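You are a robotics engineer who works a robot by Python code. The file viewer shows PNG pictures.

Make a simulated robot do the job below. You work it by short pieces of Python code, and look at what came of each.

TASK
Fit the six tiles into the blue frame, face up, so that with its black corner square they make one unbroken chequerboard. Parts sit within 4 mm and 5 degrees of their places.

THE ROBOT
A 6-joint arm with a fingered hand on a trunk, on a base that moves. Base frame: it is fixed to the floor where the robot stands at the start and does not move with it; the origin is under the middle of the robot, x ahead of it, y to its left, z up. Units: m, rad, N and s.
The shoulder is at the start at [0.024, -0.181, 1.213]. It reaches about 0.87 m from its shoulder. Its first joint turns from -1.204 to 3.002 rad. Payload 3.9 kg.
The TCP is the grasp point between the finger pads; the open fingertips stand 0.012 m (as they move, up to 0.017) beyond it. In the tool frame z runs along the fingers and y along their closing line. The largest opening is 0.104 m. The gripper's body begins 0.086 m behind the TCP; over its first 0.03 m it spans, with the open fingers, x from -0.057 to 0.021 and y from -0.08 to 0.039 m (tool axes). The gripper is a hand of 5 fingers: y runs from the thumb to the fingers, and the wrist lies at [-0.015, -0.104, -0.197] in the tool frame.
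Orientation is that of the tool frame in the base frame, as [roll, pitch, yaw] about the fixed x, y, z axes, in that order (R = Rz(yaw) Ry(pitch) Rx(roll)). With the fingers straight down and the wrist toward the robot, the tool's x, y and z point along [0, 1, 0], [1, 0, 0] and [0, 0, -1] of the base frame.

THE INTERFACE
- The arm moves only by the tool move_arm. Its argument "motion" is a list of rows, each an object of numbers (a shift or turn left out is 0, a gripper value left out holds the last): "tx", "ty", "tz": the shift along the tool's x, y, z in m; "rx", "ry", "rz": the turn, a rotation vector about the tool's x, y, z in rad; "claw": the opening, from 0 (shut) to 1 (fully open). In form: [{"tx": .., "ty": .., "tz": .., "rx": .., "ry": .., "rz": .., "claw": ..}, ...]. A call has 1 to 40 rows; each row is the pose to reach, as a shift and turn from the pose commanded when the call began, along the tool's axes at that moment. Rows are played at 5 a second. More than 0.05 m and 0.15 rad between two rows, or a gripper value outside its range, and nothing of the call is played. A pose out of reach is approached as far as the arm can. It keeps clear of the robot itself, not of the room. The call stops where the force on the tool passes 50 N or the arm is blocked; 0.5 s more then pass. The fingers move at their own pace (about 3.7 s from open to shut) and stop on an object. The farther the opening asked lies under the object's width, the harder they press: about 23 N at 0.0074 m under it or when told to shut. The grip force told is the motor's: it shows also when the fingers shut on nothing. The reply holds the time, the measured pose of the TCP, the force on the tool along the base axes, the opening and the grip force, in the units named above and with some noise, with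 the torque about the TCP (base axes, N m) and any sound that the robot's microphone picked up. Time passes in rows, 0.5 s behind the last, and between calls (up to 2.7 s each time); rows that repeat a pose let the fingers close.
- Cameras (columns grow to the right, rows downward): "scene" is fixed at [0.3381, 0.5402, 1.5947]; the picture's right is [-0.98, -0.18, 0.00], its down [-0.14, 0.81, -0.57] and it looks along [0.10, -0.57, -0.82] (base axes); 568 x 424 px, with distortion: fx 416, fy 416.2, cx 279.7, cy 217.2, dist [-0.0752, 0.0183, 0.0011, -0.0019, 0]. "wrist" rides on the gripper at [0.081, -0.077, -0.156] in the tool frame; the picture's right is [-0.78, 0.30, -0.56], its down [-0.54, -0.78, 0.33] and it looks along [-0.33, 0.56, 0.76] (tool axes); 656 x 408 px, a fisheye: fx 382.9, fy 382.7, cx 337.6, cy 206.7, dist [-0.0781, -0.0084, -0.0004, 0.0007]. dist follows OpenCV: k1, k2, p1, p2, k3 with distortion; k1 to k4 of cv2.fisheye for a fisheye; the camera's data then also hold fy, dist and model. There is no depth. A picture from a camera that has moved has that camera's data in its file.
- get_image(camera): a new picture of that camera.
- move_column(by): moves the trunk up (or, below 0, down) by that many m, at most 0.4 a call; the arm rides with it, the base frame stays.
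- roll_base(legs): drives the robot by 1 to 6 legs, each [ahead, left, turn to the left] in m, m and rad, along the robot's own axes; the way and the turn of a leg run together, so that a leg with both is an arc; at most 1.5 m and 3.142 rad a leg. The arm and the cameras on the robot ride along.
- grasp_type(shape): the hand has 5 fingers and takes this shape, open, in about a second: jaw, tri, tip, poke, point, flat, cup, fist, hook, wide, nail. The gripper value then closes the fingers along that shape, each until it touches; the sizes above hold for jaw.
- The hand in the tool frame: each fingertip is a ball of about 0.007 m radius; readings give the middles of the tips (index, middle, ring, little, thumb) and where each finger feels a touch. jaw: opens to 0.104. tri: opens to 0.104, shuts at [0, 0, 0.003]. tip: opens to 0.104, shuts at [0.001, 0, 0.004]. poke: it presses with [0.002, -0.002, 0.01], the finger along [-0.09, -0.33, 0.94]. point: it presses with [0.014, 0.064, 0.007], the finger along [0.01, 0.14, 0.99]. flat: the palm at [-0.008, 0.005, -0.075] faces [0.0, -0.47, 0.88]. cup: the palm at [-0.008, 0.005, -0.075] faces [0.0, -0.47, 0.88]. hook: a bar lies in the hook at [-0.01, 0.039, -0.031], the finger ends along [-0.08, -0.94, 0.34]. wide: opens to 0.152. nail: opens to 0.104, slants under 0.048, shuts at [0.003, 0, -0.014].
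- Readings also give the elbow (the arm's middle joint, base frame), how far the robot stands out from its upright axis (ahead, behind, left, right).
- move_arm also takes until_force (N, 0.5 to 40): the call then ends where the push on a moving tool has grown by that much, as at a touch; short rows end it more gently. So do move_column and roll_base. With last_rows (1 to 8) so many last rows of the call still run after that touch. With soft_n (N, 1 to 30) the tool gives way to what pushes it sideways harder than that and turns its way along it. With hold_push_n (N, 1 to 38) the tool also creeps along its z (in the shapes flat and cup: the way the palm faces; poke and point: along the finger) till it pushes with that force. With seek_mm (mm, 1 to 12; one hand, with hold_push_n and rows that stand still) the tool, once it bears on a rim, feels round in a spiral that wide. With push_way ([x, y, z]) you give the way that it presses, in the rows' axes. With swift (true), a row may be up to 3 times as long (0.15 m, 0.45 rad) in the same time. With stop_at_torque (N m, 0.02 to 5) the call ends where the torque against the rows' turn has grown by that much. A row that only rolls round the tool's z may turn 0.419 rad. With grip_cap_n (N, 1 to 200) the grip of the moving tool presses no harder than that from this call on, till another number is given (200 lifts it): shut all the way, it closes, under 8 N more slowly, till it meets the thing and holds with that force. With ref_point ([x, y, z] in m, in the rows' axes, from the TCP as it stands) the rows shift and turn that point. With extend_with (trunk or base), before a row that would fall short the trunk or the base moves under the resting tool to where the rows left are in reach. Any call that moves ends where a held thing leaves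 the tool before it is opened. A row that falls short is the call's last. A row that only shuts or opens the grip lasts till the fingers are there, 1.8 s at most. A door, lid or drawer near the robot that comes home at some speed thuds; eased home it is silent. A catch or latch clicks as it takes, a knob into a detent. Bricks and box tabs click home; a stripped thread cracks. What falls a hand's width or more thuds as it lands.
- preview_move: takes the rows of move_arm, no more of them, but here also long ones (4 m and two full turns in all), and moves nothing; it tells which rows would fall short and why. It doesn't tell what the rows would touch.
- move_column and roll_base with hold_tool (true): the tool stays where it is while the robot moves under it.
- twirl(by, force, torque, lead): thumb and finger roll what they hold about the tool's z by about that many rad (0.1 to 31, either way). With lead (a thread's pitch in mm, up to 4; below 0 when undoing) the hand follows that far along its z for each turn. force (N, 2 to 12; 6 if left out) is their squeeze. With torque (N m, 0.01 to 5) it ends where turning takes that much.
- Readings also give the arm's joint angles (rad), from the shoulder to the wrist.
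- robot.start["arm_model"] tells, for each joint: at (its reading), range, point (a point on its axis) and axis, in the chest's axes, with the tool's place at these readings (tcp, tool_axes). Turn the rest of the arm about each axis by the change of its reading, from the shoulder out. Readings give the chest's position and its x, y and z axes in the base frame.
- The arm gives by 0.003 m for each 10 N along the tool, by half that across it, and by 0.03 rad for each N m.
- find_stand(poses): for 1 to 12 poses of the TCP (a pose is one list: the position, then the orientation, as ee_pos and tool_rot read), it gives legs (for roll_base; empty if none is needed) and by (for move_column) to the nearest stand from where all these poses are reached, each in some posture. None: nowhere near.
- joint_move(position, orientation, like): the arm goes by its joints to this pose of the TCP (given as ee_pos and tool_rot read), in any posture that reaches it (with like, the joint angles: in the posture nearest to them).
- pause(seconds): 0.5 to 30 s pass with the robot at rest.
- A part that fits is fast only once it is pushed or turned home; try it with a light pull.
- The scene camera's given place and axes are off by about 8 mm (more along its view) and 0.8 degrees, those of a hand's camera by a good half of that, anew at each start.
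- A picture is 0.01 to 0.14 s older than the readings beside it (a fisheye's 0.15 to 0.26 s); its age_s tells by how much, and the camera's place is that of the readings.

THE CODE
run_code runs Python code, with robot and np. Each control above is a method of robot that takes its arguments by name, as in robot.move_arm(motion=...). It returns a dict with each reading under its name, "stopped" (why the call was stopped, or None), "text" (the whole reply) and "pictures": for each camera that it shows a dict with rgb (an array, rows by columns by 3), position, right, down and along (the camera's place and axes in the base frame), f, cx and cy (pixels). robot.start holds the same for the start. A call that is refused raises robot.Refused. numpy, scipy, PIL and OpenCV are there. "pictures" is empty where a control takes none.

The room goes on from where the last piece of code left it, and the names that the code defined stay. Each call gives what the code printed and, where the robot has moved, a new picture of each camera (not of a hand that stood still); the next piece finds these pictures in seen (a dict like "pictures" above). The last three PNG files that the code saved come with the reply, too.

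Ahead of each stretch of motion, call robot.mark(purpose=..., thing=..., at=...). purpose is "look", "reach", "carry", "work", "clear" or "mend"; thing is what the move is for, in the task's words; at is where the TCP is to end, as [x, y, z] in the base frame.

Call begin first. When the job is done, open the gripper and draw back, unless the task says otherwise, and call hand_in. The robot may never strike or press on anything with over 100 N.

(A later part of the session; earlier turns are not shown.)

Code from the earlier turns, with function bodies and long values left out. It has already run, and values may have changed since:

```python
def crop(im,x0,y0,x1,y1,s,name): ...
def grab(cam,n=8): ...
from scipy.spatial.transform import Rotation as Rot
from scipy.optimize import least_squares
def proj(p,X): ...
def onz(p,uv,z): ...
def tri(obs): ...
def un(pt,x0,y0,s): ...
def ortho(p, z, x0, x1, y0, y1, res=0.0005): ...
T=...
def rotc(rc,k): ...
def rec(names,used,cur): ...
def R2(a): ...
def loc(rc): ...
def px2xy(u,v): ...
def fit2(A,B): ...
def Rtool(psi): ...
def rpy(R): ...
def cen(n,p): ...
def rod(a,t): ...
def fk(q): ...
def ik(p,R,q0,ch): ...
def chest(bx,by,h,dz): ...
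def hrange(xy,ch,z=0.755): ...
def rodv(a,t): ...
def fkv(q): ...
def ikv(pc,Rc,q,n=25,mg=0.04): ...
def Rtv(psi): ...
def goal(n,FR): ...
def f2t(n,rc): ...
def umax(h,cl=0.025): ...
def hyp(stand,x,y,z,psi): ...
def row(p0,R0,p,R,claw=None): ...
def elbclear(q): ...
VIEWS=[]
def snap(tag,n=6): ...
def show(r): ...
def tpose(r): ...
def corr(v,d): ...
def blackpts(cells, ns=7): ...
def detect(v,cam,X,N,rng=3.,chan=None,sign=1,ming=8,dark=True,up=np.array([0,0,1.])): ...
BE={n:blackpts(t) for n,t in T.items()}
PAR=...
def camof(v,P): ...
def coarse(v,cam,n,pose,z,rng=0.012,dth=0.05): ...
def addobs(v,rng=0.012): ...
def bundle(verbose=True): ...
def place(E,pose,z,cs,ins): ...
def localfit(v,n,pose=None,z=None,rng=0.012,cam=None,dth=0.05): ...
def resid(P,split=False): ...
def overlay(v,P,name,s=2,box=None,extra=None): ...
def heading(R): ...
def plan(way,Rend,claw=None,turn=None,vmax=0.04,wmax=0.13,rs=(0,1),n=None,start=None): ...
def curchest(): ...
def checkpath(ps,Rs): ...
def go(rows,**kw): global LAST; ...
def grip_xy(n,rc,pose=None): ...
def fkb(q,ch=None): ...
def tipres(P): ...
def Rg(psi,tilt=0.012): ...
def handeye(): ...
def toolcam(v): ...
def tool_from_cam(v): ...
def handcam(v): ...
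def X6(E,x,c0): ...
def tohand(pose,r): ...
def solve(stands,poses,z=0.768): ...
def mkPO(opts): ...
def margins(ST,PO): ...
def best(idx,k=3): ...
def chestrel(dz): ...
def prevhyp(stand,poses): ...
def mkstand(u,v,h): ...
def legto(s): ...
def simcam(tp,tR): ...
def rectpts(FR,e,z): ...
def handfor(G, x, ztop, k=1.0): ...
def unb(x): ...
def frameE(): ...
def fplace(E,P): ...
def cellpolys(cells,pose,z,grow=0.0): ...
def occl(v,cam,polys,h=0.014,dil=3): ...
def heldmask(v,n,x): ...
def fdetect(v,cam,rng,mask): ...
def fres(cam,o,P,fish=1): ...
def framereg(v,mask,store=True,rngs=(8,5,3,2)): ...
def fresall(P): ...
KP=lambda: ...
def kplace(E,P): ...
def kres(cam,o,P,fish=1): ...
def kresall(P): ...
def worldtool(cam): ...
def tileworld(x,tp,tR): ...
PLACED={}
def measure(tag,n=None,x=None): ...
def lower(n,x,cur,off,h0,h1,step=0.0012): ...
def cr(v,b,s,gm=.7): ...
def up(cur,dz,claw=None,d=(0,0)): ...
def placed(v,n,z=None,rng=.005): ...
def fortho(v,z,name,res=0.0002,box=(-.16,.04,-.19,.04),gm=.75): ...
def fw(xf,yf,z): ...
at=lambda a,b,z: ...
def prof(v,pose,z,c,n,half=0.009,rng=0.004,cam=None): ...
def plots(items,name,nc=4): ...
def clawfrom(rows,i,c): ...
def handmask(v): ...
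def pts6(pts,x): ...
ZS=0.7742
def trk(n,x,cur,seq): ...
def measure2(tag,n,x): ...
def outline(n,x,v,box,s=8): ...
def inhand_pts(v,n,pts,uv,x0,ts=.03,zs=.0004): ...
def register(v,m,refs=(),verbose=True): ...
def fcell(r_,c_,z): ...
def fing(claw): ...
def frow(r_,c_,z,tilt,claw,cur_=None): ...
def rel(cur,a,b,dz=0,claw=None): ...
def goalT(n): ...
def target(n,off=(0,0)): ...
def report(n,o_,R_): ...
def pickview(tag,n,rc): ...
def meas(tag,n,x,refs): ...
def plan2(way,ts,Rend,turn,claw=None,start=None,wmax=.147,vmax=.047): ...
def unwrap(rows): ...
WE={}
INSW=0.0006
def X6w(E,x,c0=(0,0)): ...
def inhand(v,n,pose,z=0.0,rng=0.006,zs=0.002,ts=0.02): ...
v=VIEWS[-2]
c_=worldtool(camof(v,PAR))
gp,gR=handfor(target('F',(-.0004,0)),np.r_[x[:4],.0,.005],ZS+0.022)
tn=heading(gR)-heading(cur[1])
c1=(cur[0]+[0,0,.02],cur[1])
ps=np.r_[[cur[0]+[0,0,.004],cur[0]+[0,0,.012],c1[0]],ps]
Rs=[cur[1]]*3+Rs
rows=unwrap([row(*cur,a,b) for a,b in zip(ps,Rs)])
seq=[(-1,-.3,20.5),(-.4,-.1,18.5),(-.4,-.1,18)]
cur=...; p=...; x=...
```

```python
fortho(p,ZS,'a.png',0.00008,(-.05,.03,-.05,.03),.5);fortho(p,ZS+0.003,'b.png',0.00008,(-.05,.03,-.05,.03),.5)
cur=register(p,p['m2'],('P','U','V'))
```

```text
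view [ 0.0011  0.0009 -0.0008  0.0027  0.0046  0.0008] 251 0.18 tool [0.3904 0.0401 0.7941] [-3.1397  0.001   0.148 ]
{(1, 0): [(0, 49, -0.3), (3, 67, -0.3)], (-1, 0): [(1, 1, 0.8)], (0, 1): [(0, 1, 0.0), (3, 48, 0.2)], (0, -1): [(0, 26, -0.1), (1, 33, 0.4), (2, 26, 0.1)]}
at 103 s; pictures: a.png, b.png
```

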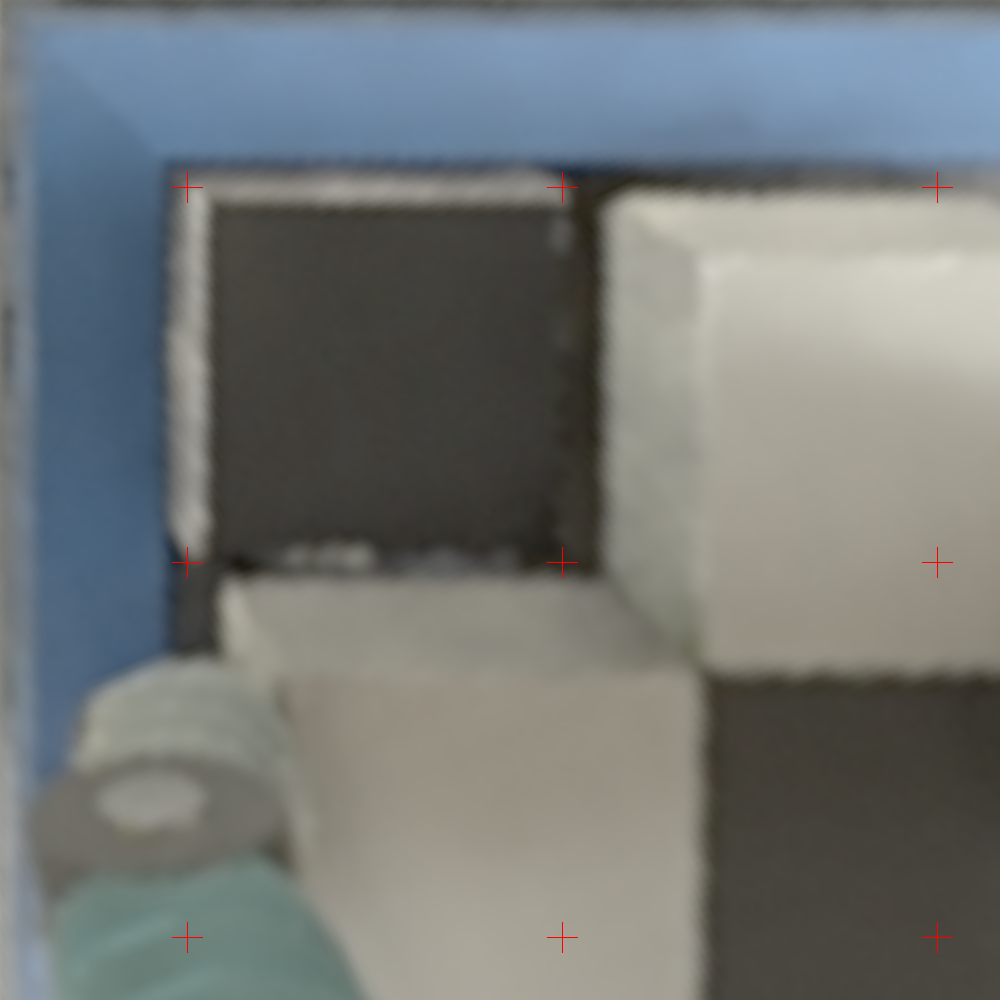

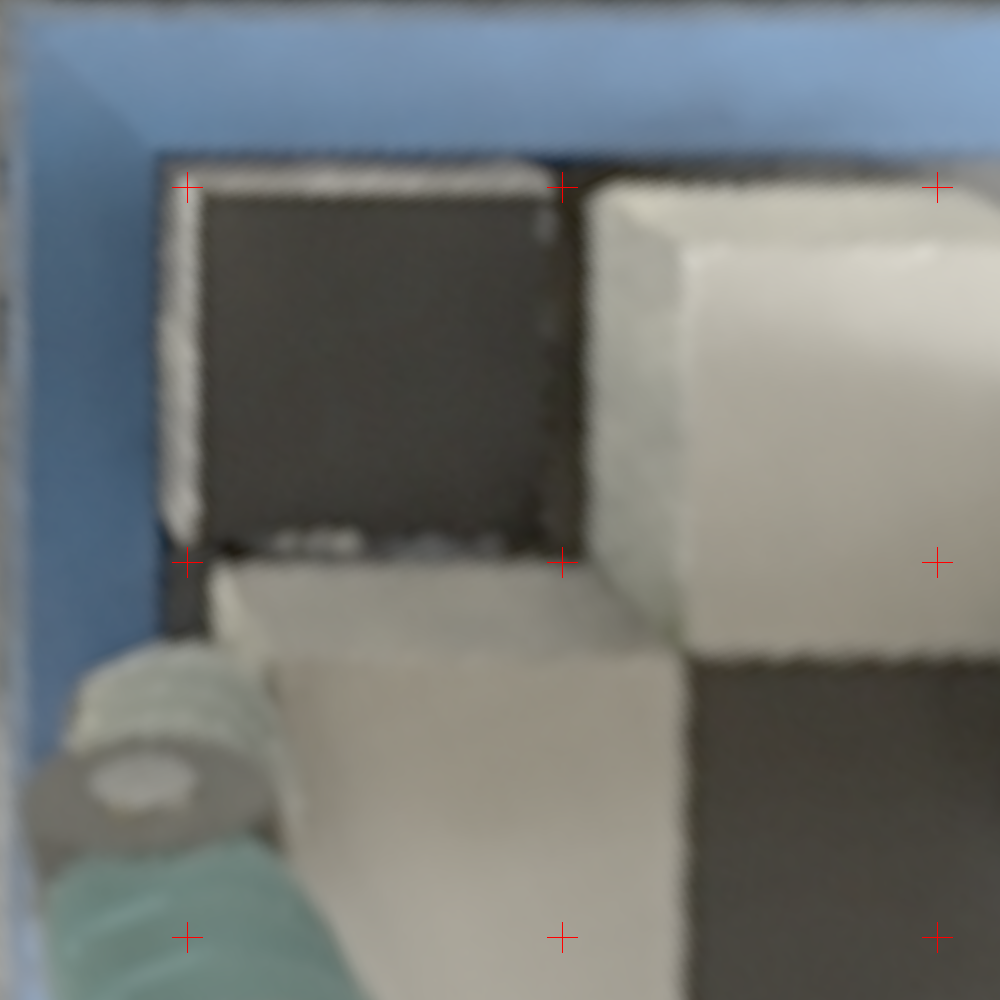

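```python
rows=[rel(cur,-.3,1.0,-.8),rel(cur,-.3,1.0,-2),rel(cur,-.3,.9,-3.3),rel(cur,-.3,.8,-4.8),rel(cur,-.4,.6,-6.3),rel(cur,-.5,.5,-7.8),rel(cur,-.5,.5,-9.1),rel(cur,-.5,.5,-10.3),rel(cur,-.4,.6,-11.4),rel(cur,-.3,.7,-12.3)]
if go(rows,until_force=2.5): p,x,cur=meas('F6','F',x,('P','U','V'));fortho(p,ZS,'b.png',0.00008,(-.05,.03,-.05,.03),.5)
```

```text
{'stopped': "stopped in row 7: the force on the tool changed by as much as was asked; the commanded pose now lies on the row's line, as far along as the tool got", 'time': 104.9, 'ee_pos': [0.3893, 0.0423, 0.7869], 'tool_rot': [-3.135, 0.001, 0.148], 'contact_force': [0.6, -0.3, 1.4], 'finger_gap': 0.0549, 'grasp_force': 7.3, 'joint angles': [-0.51, 0.454, 0.0, 1.883, -0.024, -1.827, 2.405]}
tips [[0.0075, 0.0356, 0.0042], [-0.0097, 0.0348, 0.0041], [0.0009, -0.0348, 0.0028]] {'touch': [[0.0077, 0.0302, 0.0041], [-0.0083, 0.0305, 0.0035], None, None, [-0.0002, -0.0292, 0.0035]], "joints allow a turn about the tool's z of": [0.524, -1.92], 'stopped in row 7': "the force on the tool changed by as much as was asked; the commanded pose now lies on the row's line, as far along as the tool got"}
F6 in hand [ 0.0455 -0.037  -1.5812 -0.0011  0.0156 -0.0064 -0.3988  0.4517] +- [0.0003 0.0003 0.0029 0.0006 0.006  0.0041] 49 24 0.21
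[ 0.0003  0.0013 -0.0006  0.0027  0.0027 -0.0004] [0.3896 0.0413 0.7872] [0.02, -0.03, -0.02]
  F  (2,2): up -1.4 left 0.2 h 11.4 | (2,1): up -1.1 left 0.2 h 11.4 | (1,1): up -1.1 left -0.1 h 11.8 | (1,0): up -0.8 left -0.1 h 11.7 | (0,1): up -1.1 left -0.4 h 12.2 | yaw -0.61
at 105 s; pictures: scene, wrist, a.png, b.png
```

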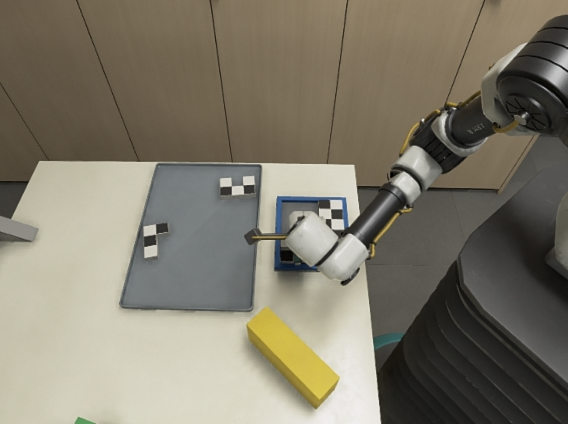

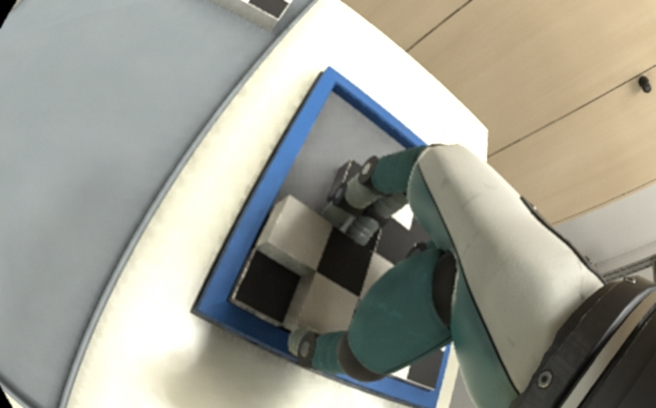

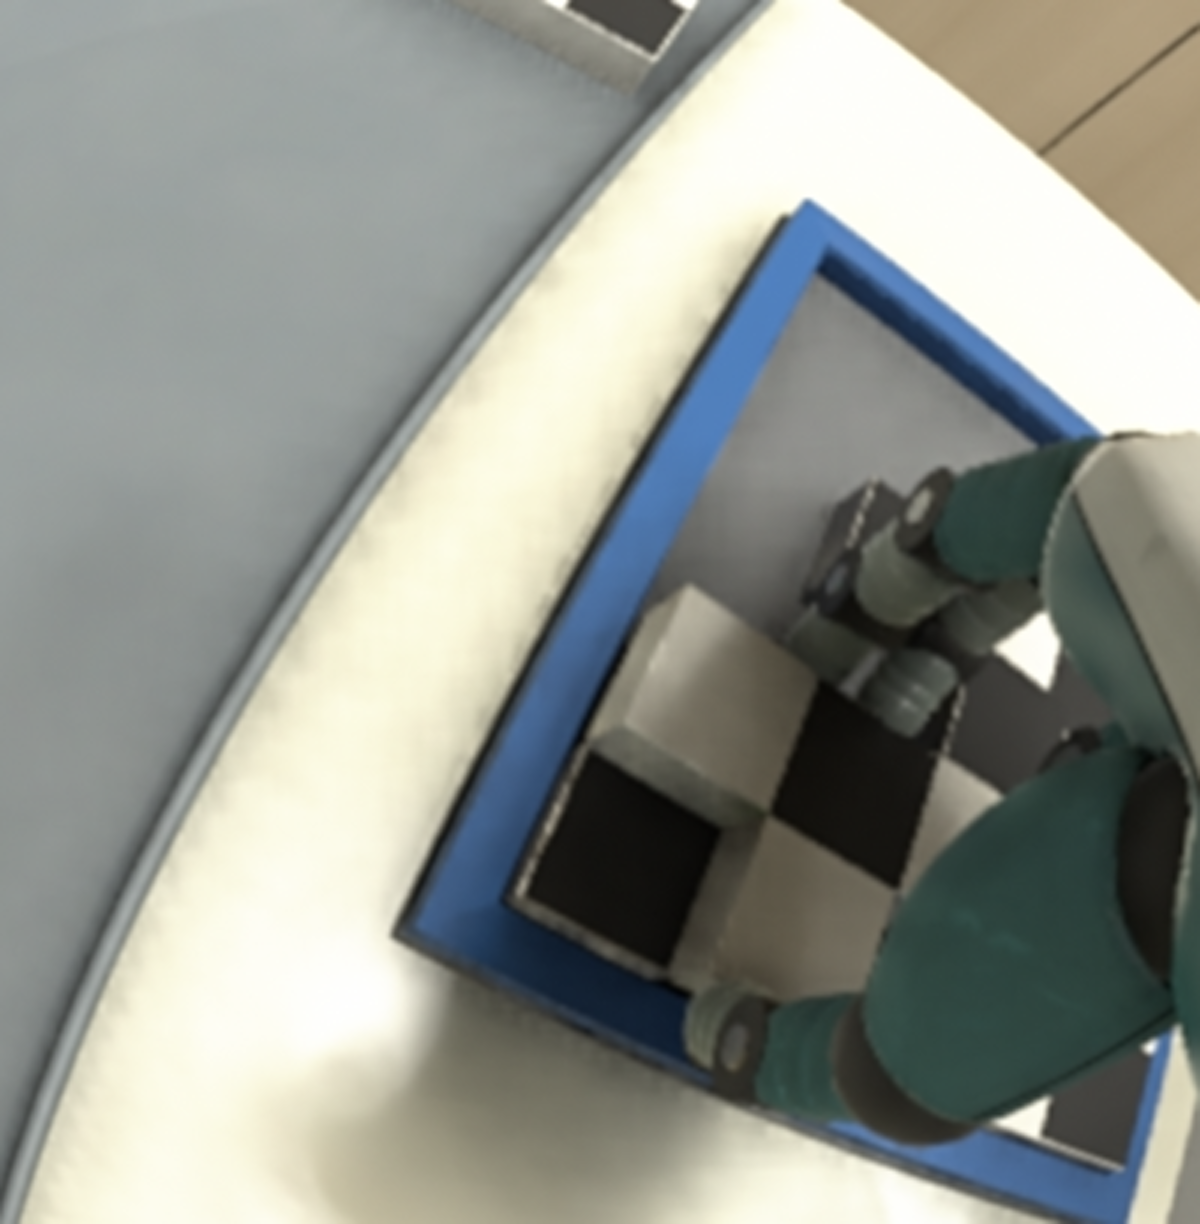

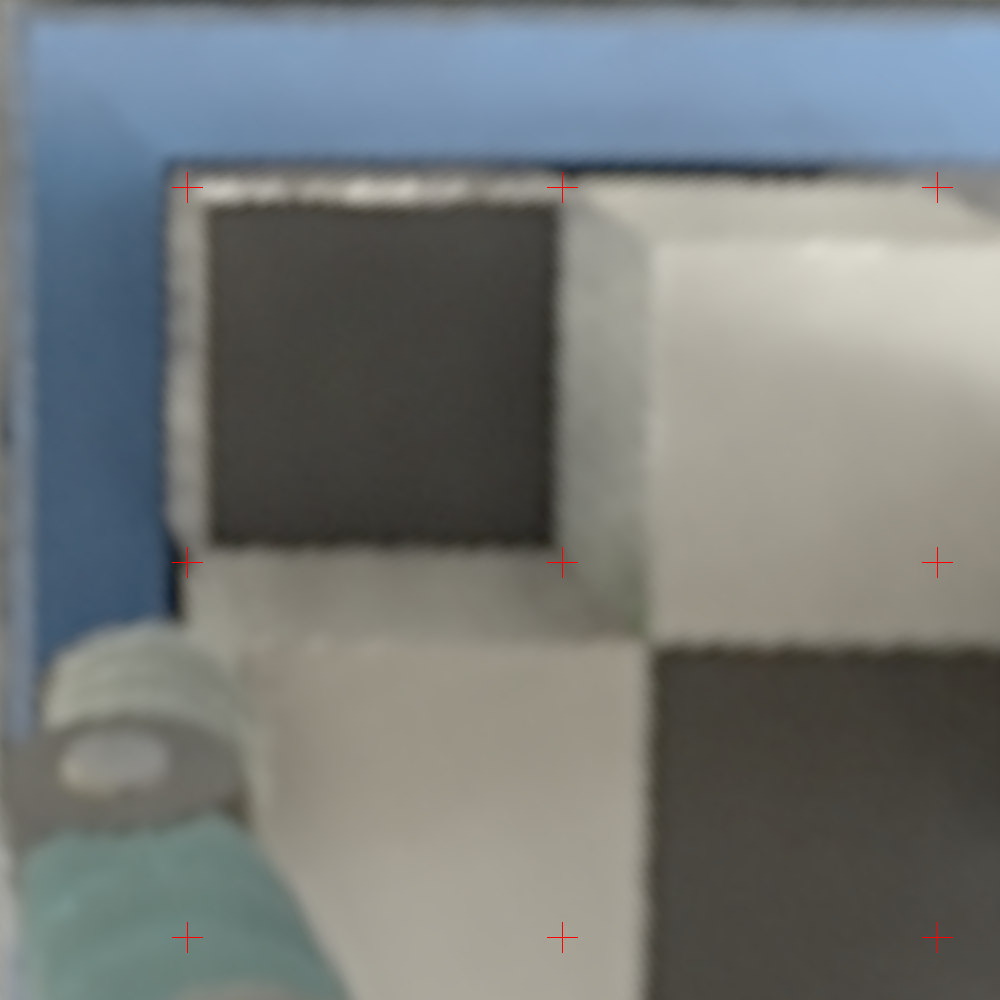

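```python
rs=[robot.pause(seconds=0.5) for i in range(2)];LAST=rs[-1]
print(rs[-1]['text']);print([(r_['contact_force'],r_['torque']) for r_ in rs])
print([(v['tag'],v['r']['torque']) for v in VIEWS[-8:]])
o=placed(p,'P');o=placed(p,'V');fortho(p,ZS,'b.png',gm=.6);crop(grab('scene')['rgb'],265,185,385,285,8,'c.png')
```

```text
time: 106.0
ee_pos: [0.3894, 0.0423, 0.787]
tool_rot: [-3.135, 0.001, 0.148]
contact_force: [-0.7, 0.3, 1.3]
mean force: [-0.63, -0.69, 0.82]
torque: [0.0, -0.01, 0.03]
finger_gap: 0.0549
grasp_force: 8.1
shape: tri
fingertips: [[0.0075, 0.0356, 0.0042], [-0.0097, 0.0348, 0.0041], [-0.0246, -0.0041, -0.0664], [-0.0368, -0.0062, -0.071], [0.0009, -0.0348, 0.0028]]
touch: [[0.0082, 0.0301, 0.0048], [-0.0092, 0.0303, 0.0038], -, -, [-0.0003, -0.0292, 0.0029]]
joint angles: [-0.51, 0.454, 0.0, 1.883, -0.024, -1.826, 2.405]
elbow: [0.1393, -0.0676, 1.0575]
trunk travel left (down, up): [-0.433, 0.024]
robot x, y, heading: [-0.0335, 0.2382, 0.846]
stands out: [0.284, 0.313, 0.289, 0.499]
chest position: [-0.0522, 0.2074, 1.3302]
chest axes: [[0.6603, 0.751, -0.0009], [-0.751, 0.6603, 0.003], [0.0028, -0.0013, 1.0]]
[([-0.4, -0.8, 1.1], [0.01, -0.04, 0.01]), ([-0.7, 0.3, 1.3], [0.0, -0.01, 0.03])]
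[('V6', [-0.01, -0.04, 0.04]), ('V7', [-0.01, -0.02, 0.03]), ('F1', [-0.01, -0.01, 0.0]), ('F2', [-0.02, -0.01, 0.03]), ('F3', [-0.02, 0.0, 0.04]), ('F4', [0.0, 0.0, -0.03]), ('F5', [0.01, -0.03, -0.02]), ('F6', [0.02, -0.03, -0.02])]
P edges 23 rms 0.13 free z,tilt [ 0.7755 -0.0074  0.0068]
  P  (2,0): up -0.9 left 0.4 | (3,0): up -0.9 left 0.5 | (4,0): up -0.9 left 0.6 | (3,1): up -0.9 left 0.5 | (4,1): up -0.9 left 0.6 | yaw -0.12
V edges 11 rms 0.53 free z,tilt [ 0.7743 -0.0036  0.0149]
  V  (3,5): up -3.8 left 10.0 | (3,4): up 0.5 left 9.7 | (3,3): up 4.8 left 9.4 | (2,3): up 4.5 left 5.1 | (1,3): up 4.2 left 0.8 | yaw -8.28
at 106 s; pictures: scene, wrist, b.png, c.png
```

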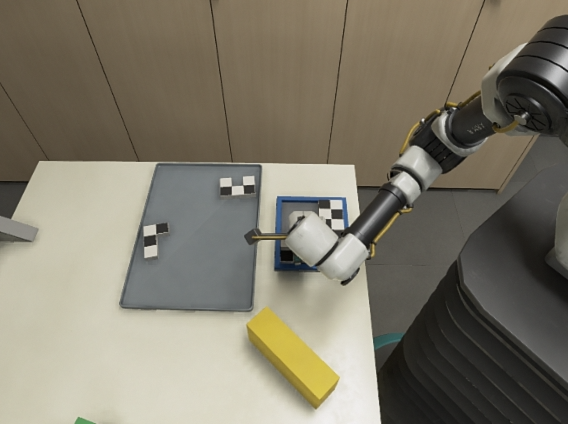

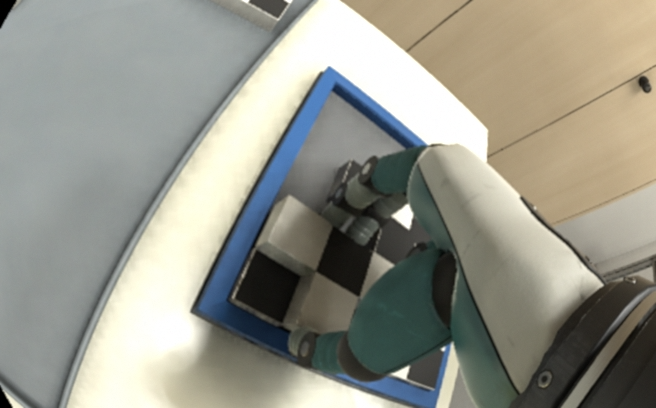

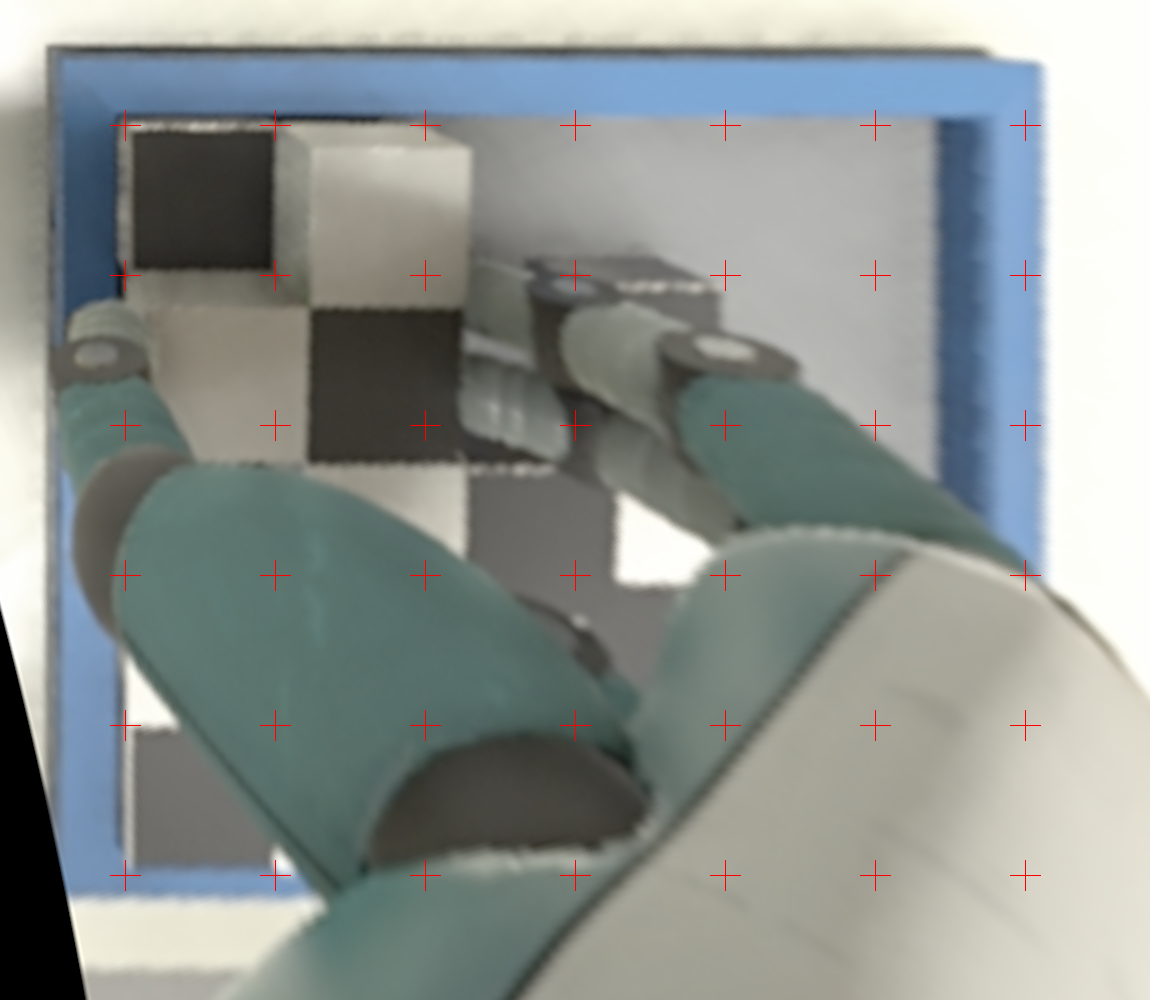

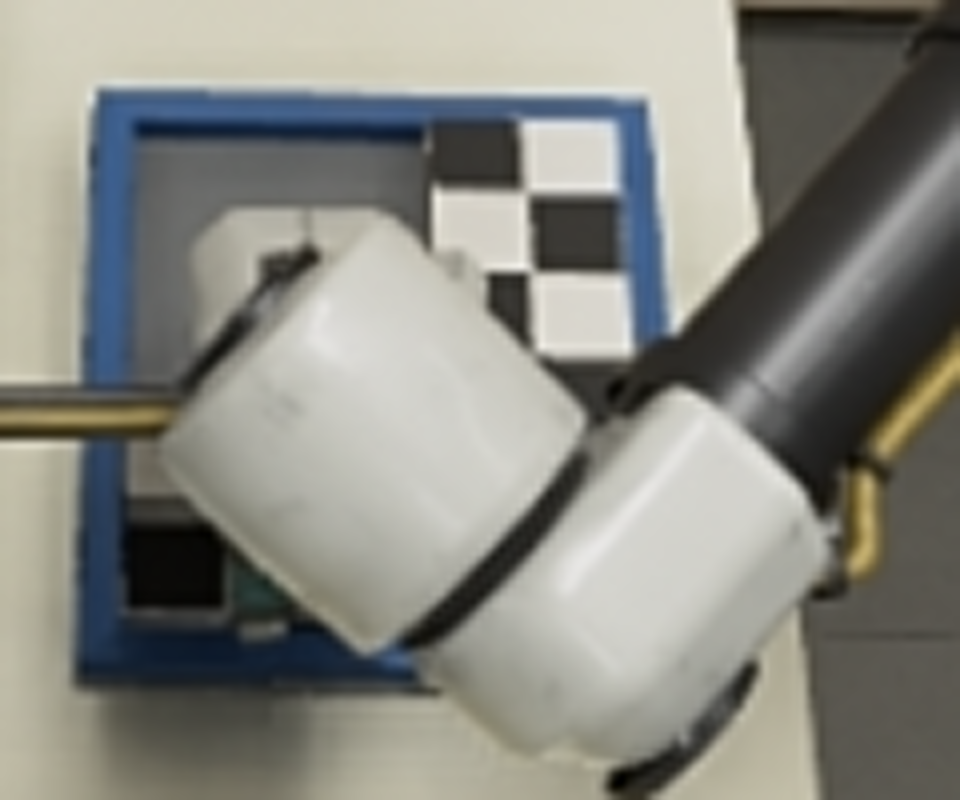

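```python
c2=(cur[0],rod([0,0,1],0.008)@cur[1])
rows=[rel(c2,-.6,-1.0,.2),rel(c2,-.7,-1.1,-.6),rel(c2,-.7,-1.1,-1.6),rel(c2,-.6,-1.0,-2.6),rel(c2,-.4,-.8,-3.6),rel(c2,-.2,-.6,-4.5),rel(c2,0,-.4,-5.3)]
if go(rows,until_force=3): p,x,cur=meas('F7','F',x,('P','U','V'));fortho(p,ZS,'b.png',0.00008,(-.05,.03,-.05,.03),.5)
```

```text
{'stopped': None, 'time': 107.7, 'ee_pos': [0.391, 0.0416, 0.7831], 'tool_rot': [-3.135, 0.001, 0.146], 'contact_force': [-2.2, -1.8, 0.5], 'finger_gap': 0.054, 'grasp_force': 8.2, 'joint angles': [-0.503, 0.445, 0.0, 1.862, -0.031, -1.813, 2.4]}
tips [[0.0091, 0.0351, 0.0034], [-0.0073, 0.0352, 0.0047], [-0.001, -0.0346, 0.003]] {'touch': [[0.0079, 0.0301, 0.0036], [-0.0079, 0.0297, 0.0047], None, None, [-0.0004, -0.0287, 0.0035]], "joints allow a turn about the tool's z of": [0.524, -1.92]}
F7 in hand [ 0.0463 -0.0363 -1.5613 -0.0014  0.0175 -0.0015 -0.4435  0.4531] +- [0.0003 0.0003 0.0023 0.0005 0.0053 0.0037] 50 36 0.17
[0.0008 0.0005 0.0001 0.0019 0.004  0.0014] [0.3898 0.0403 0.7831] [0.01, 0.02, -0.06]
  F  (2,2): up -0.7 left -1.5 h 6.9 | (2,1): up -1.0 left -1.5 h 6.9 | (1,1): up -1.0 left -1.2 h 7.4 | (1,0): up -1.2 left -1.2 h 7.4 | (0,1): up -1.0 left -1.0 h 7.8 | yaw 0.49
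at 108 s; pictures: scene, wrist, a.png, b.png
```

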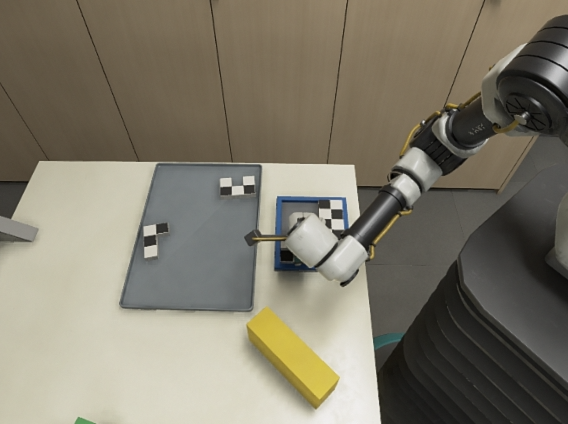

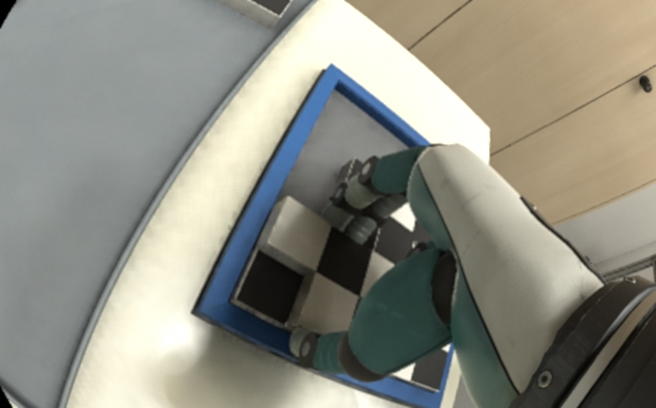

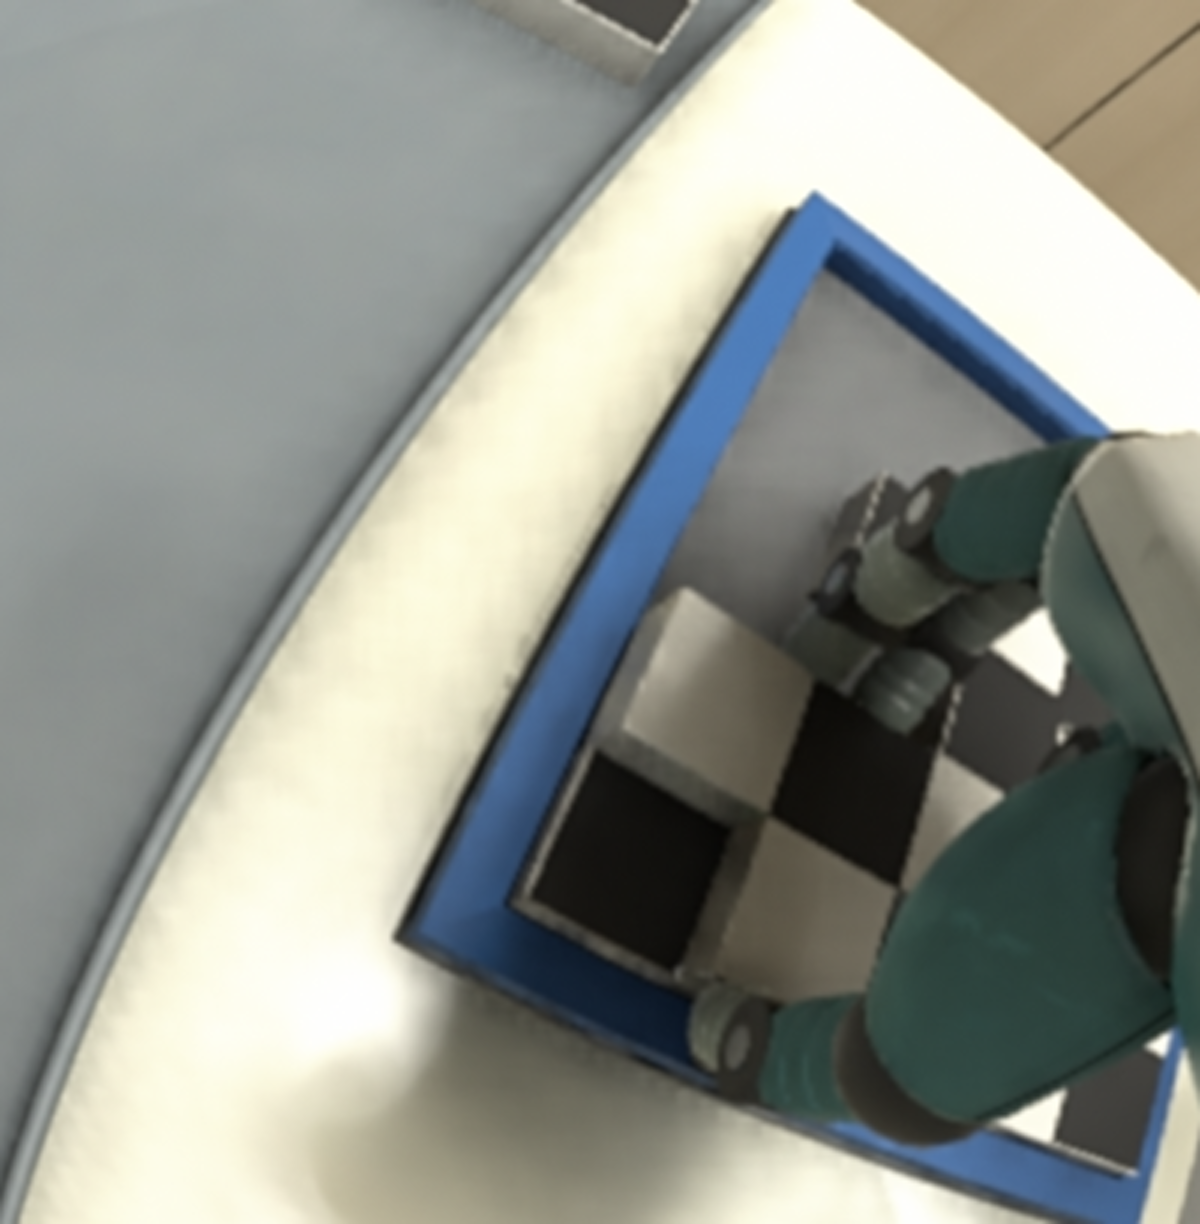

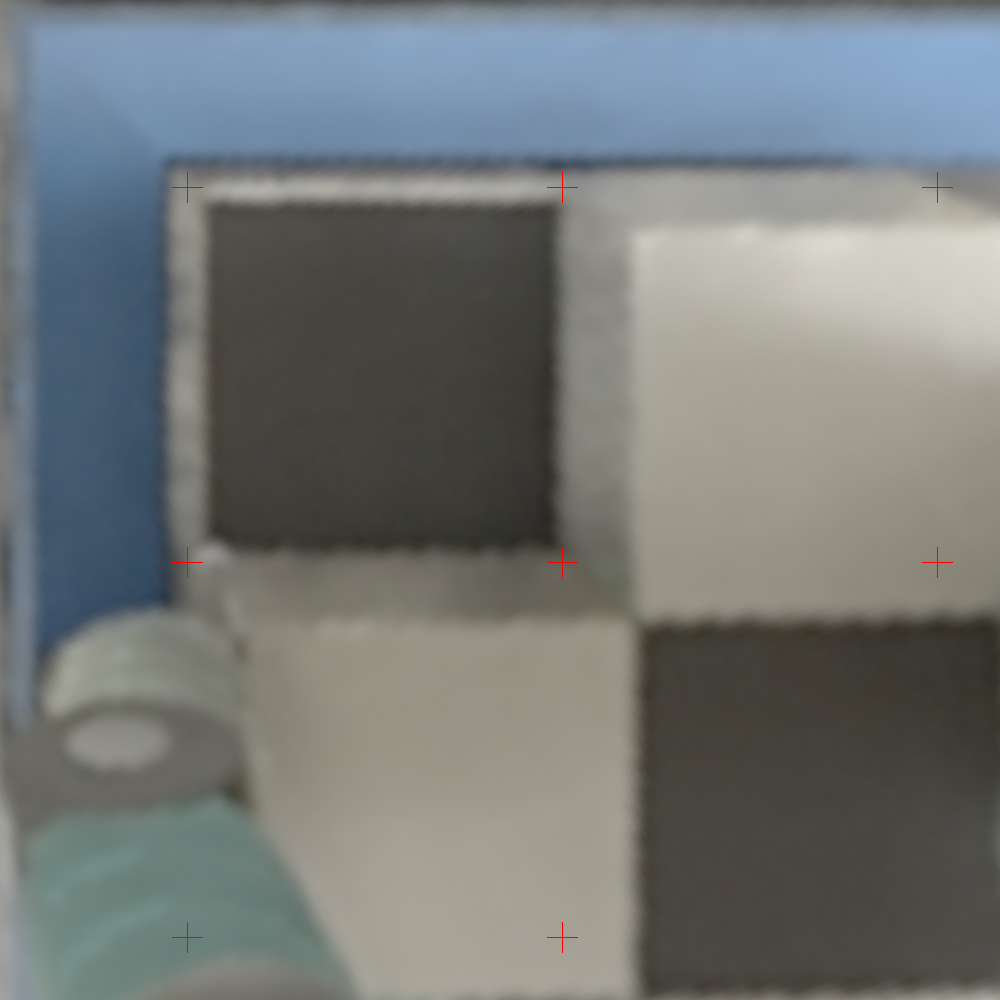

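```python
robot.mark(purpose='clear',thing='F-shaped tile',at=list(map(float,cur[0]+[0,0,.022])))
rows=[rel(cur,-.4,-.3,-1.2),rel(cur,-.5,-.3,-2.2),rel(cur,-.5,-.3,-2.2,0.64),rel(cur,-.5,-.3,3),rel(cur,-.5,-.3,12),rel(cur,-.5,-.3,22)]
if go(rows):
    PLACED['F']=goalT('F');p=snap('F8',8);cur=register(p,handmask(p),('P','U'),False);o=placed(p,'F');fortho(p,ZS,'b.png');crop(p['rgb'],60,0,460,408,3,'a.png')
```

```text
{'stopped': None, 'time': 109.8, 'ee_pos': [0.3903, 0.0411, 0.803], 'tool_rot': [-3.135, 0.001, 0.148], 'contact_force': [-0.7, -1.0, 0.0], 'finger_gap': 0.0673, 'grasp_force': 0.0, 'joint angles': [-0.534, 0.494, 0.0, 1.948, 0.017, -1.869, 2.429]}
tips [[0.0074, 0.0407, 0.0048], [-0.007, 0.0409, 0.0043], [0.0003, -0.0417, 0.0031]] {"joints allow a turn about the tool's z of": [0.349, -1.571]}
F edges 67 rms 0.25 free z,tilt [ 0.7726 -0.0213  0.0007]
  F  (2,2): up 0.4 left -0.4 | (2,1): up 0.3 left -0.4 | (1,1): up 0.3 left -0.3 | (1,0): up 0.2 left -0.3 | (0,1): up 0.3 left -0.1 | yaw 0.24
at 110 s; pictures: scene, wrist, b.png, a.png
```

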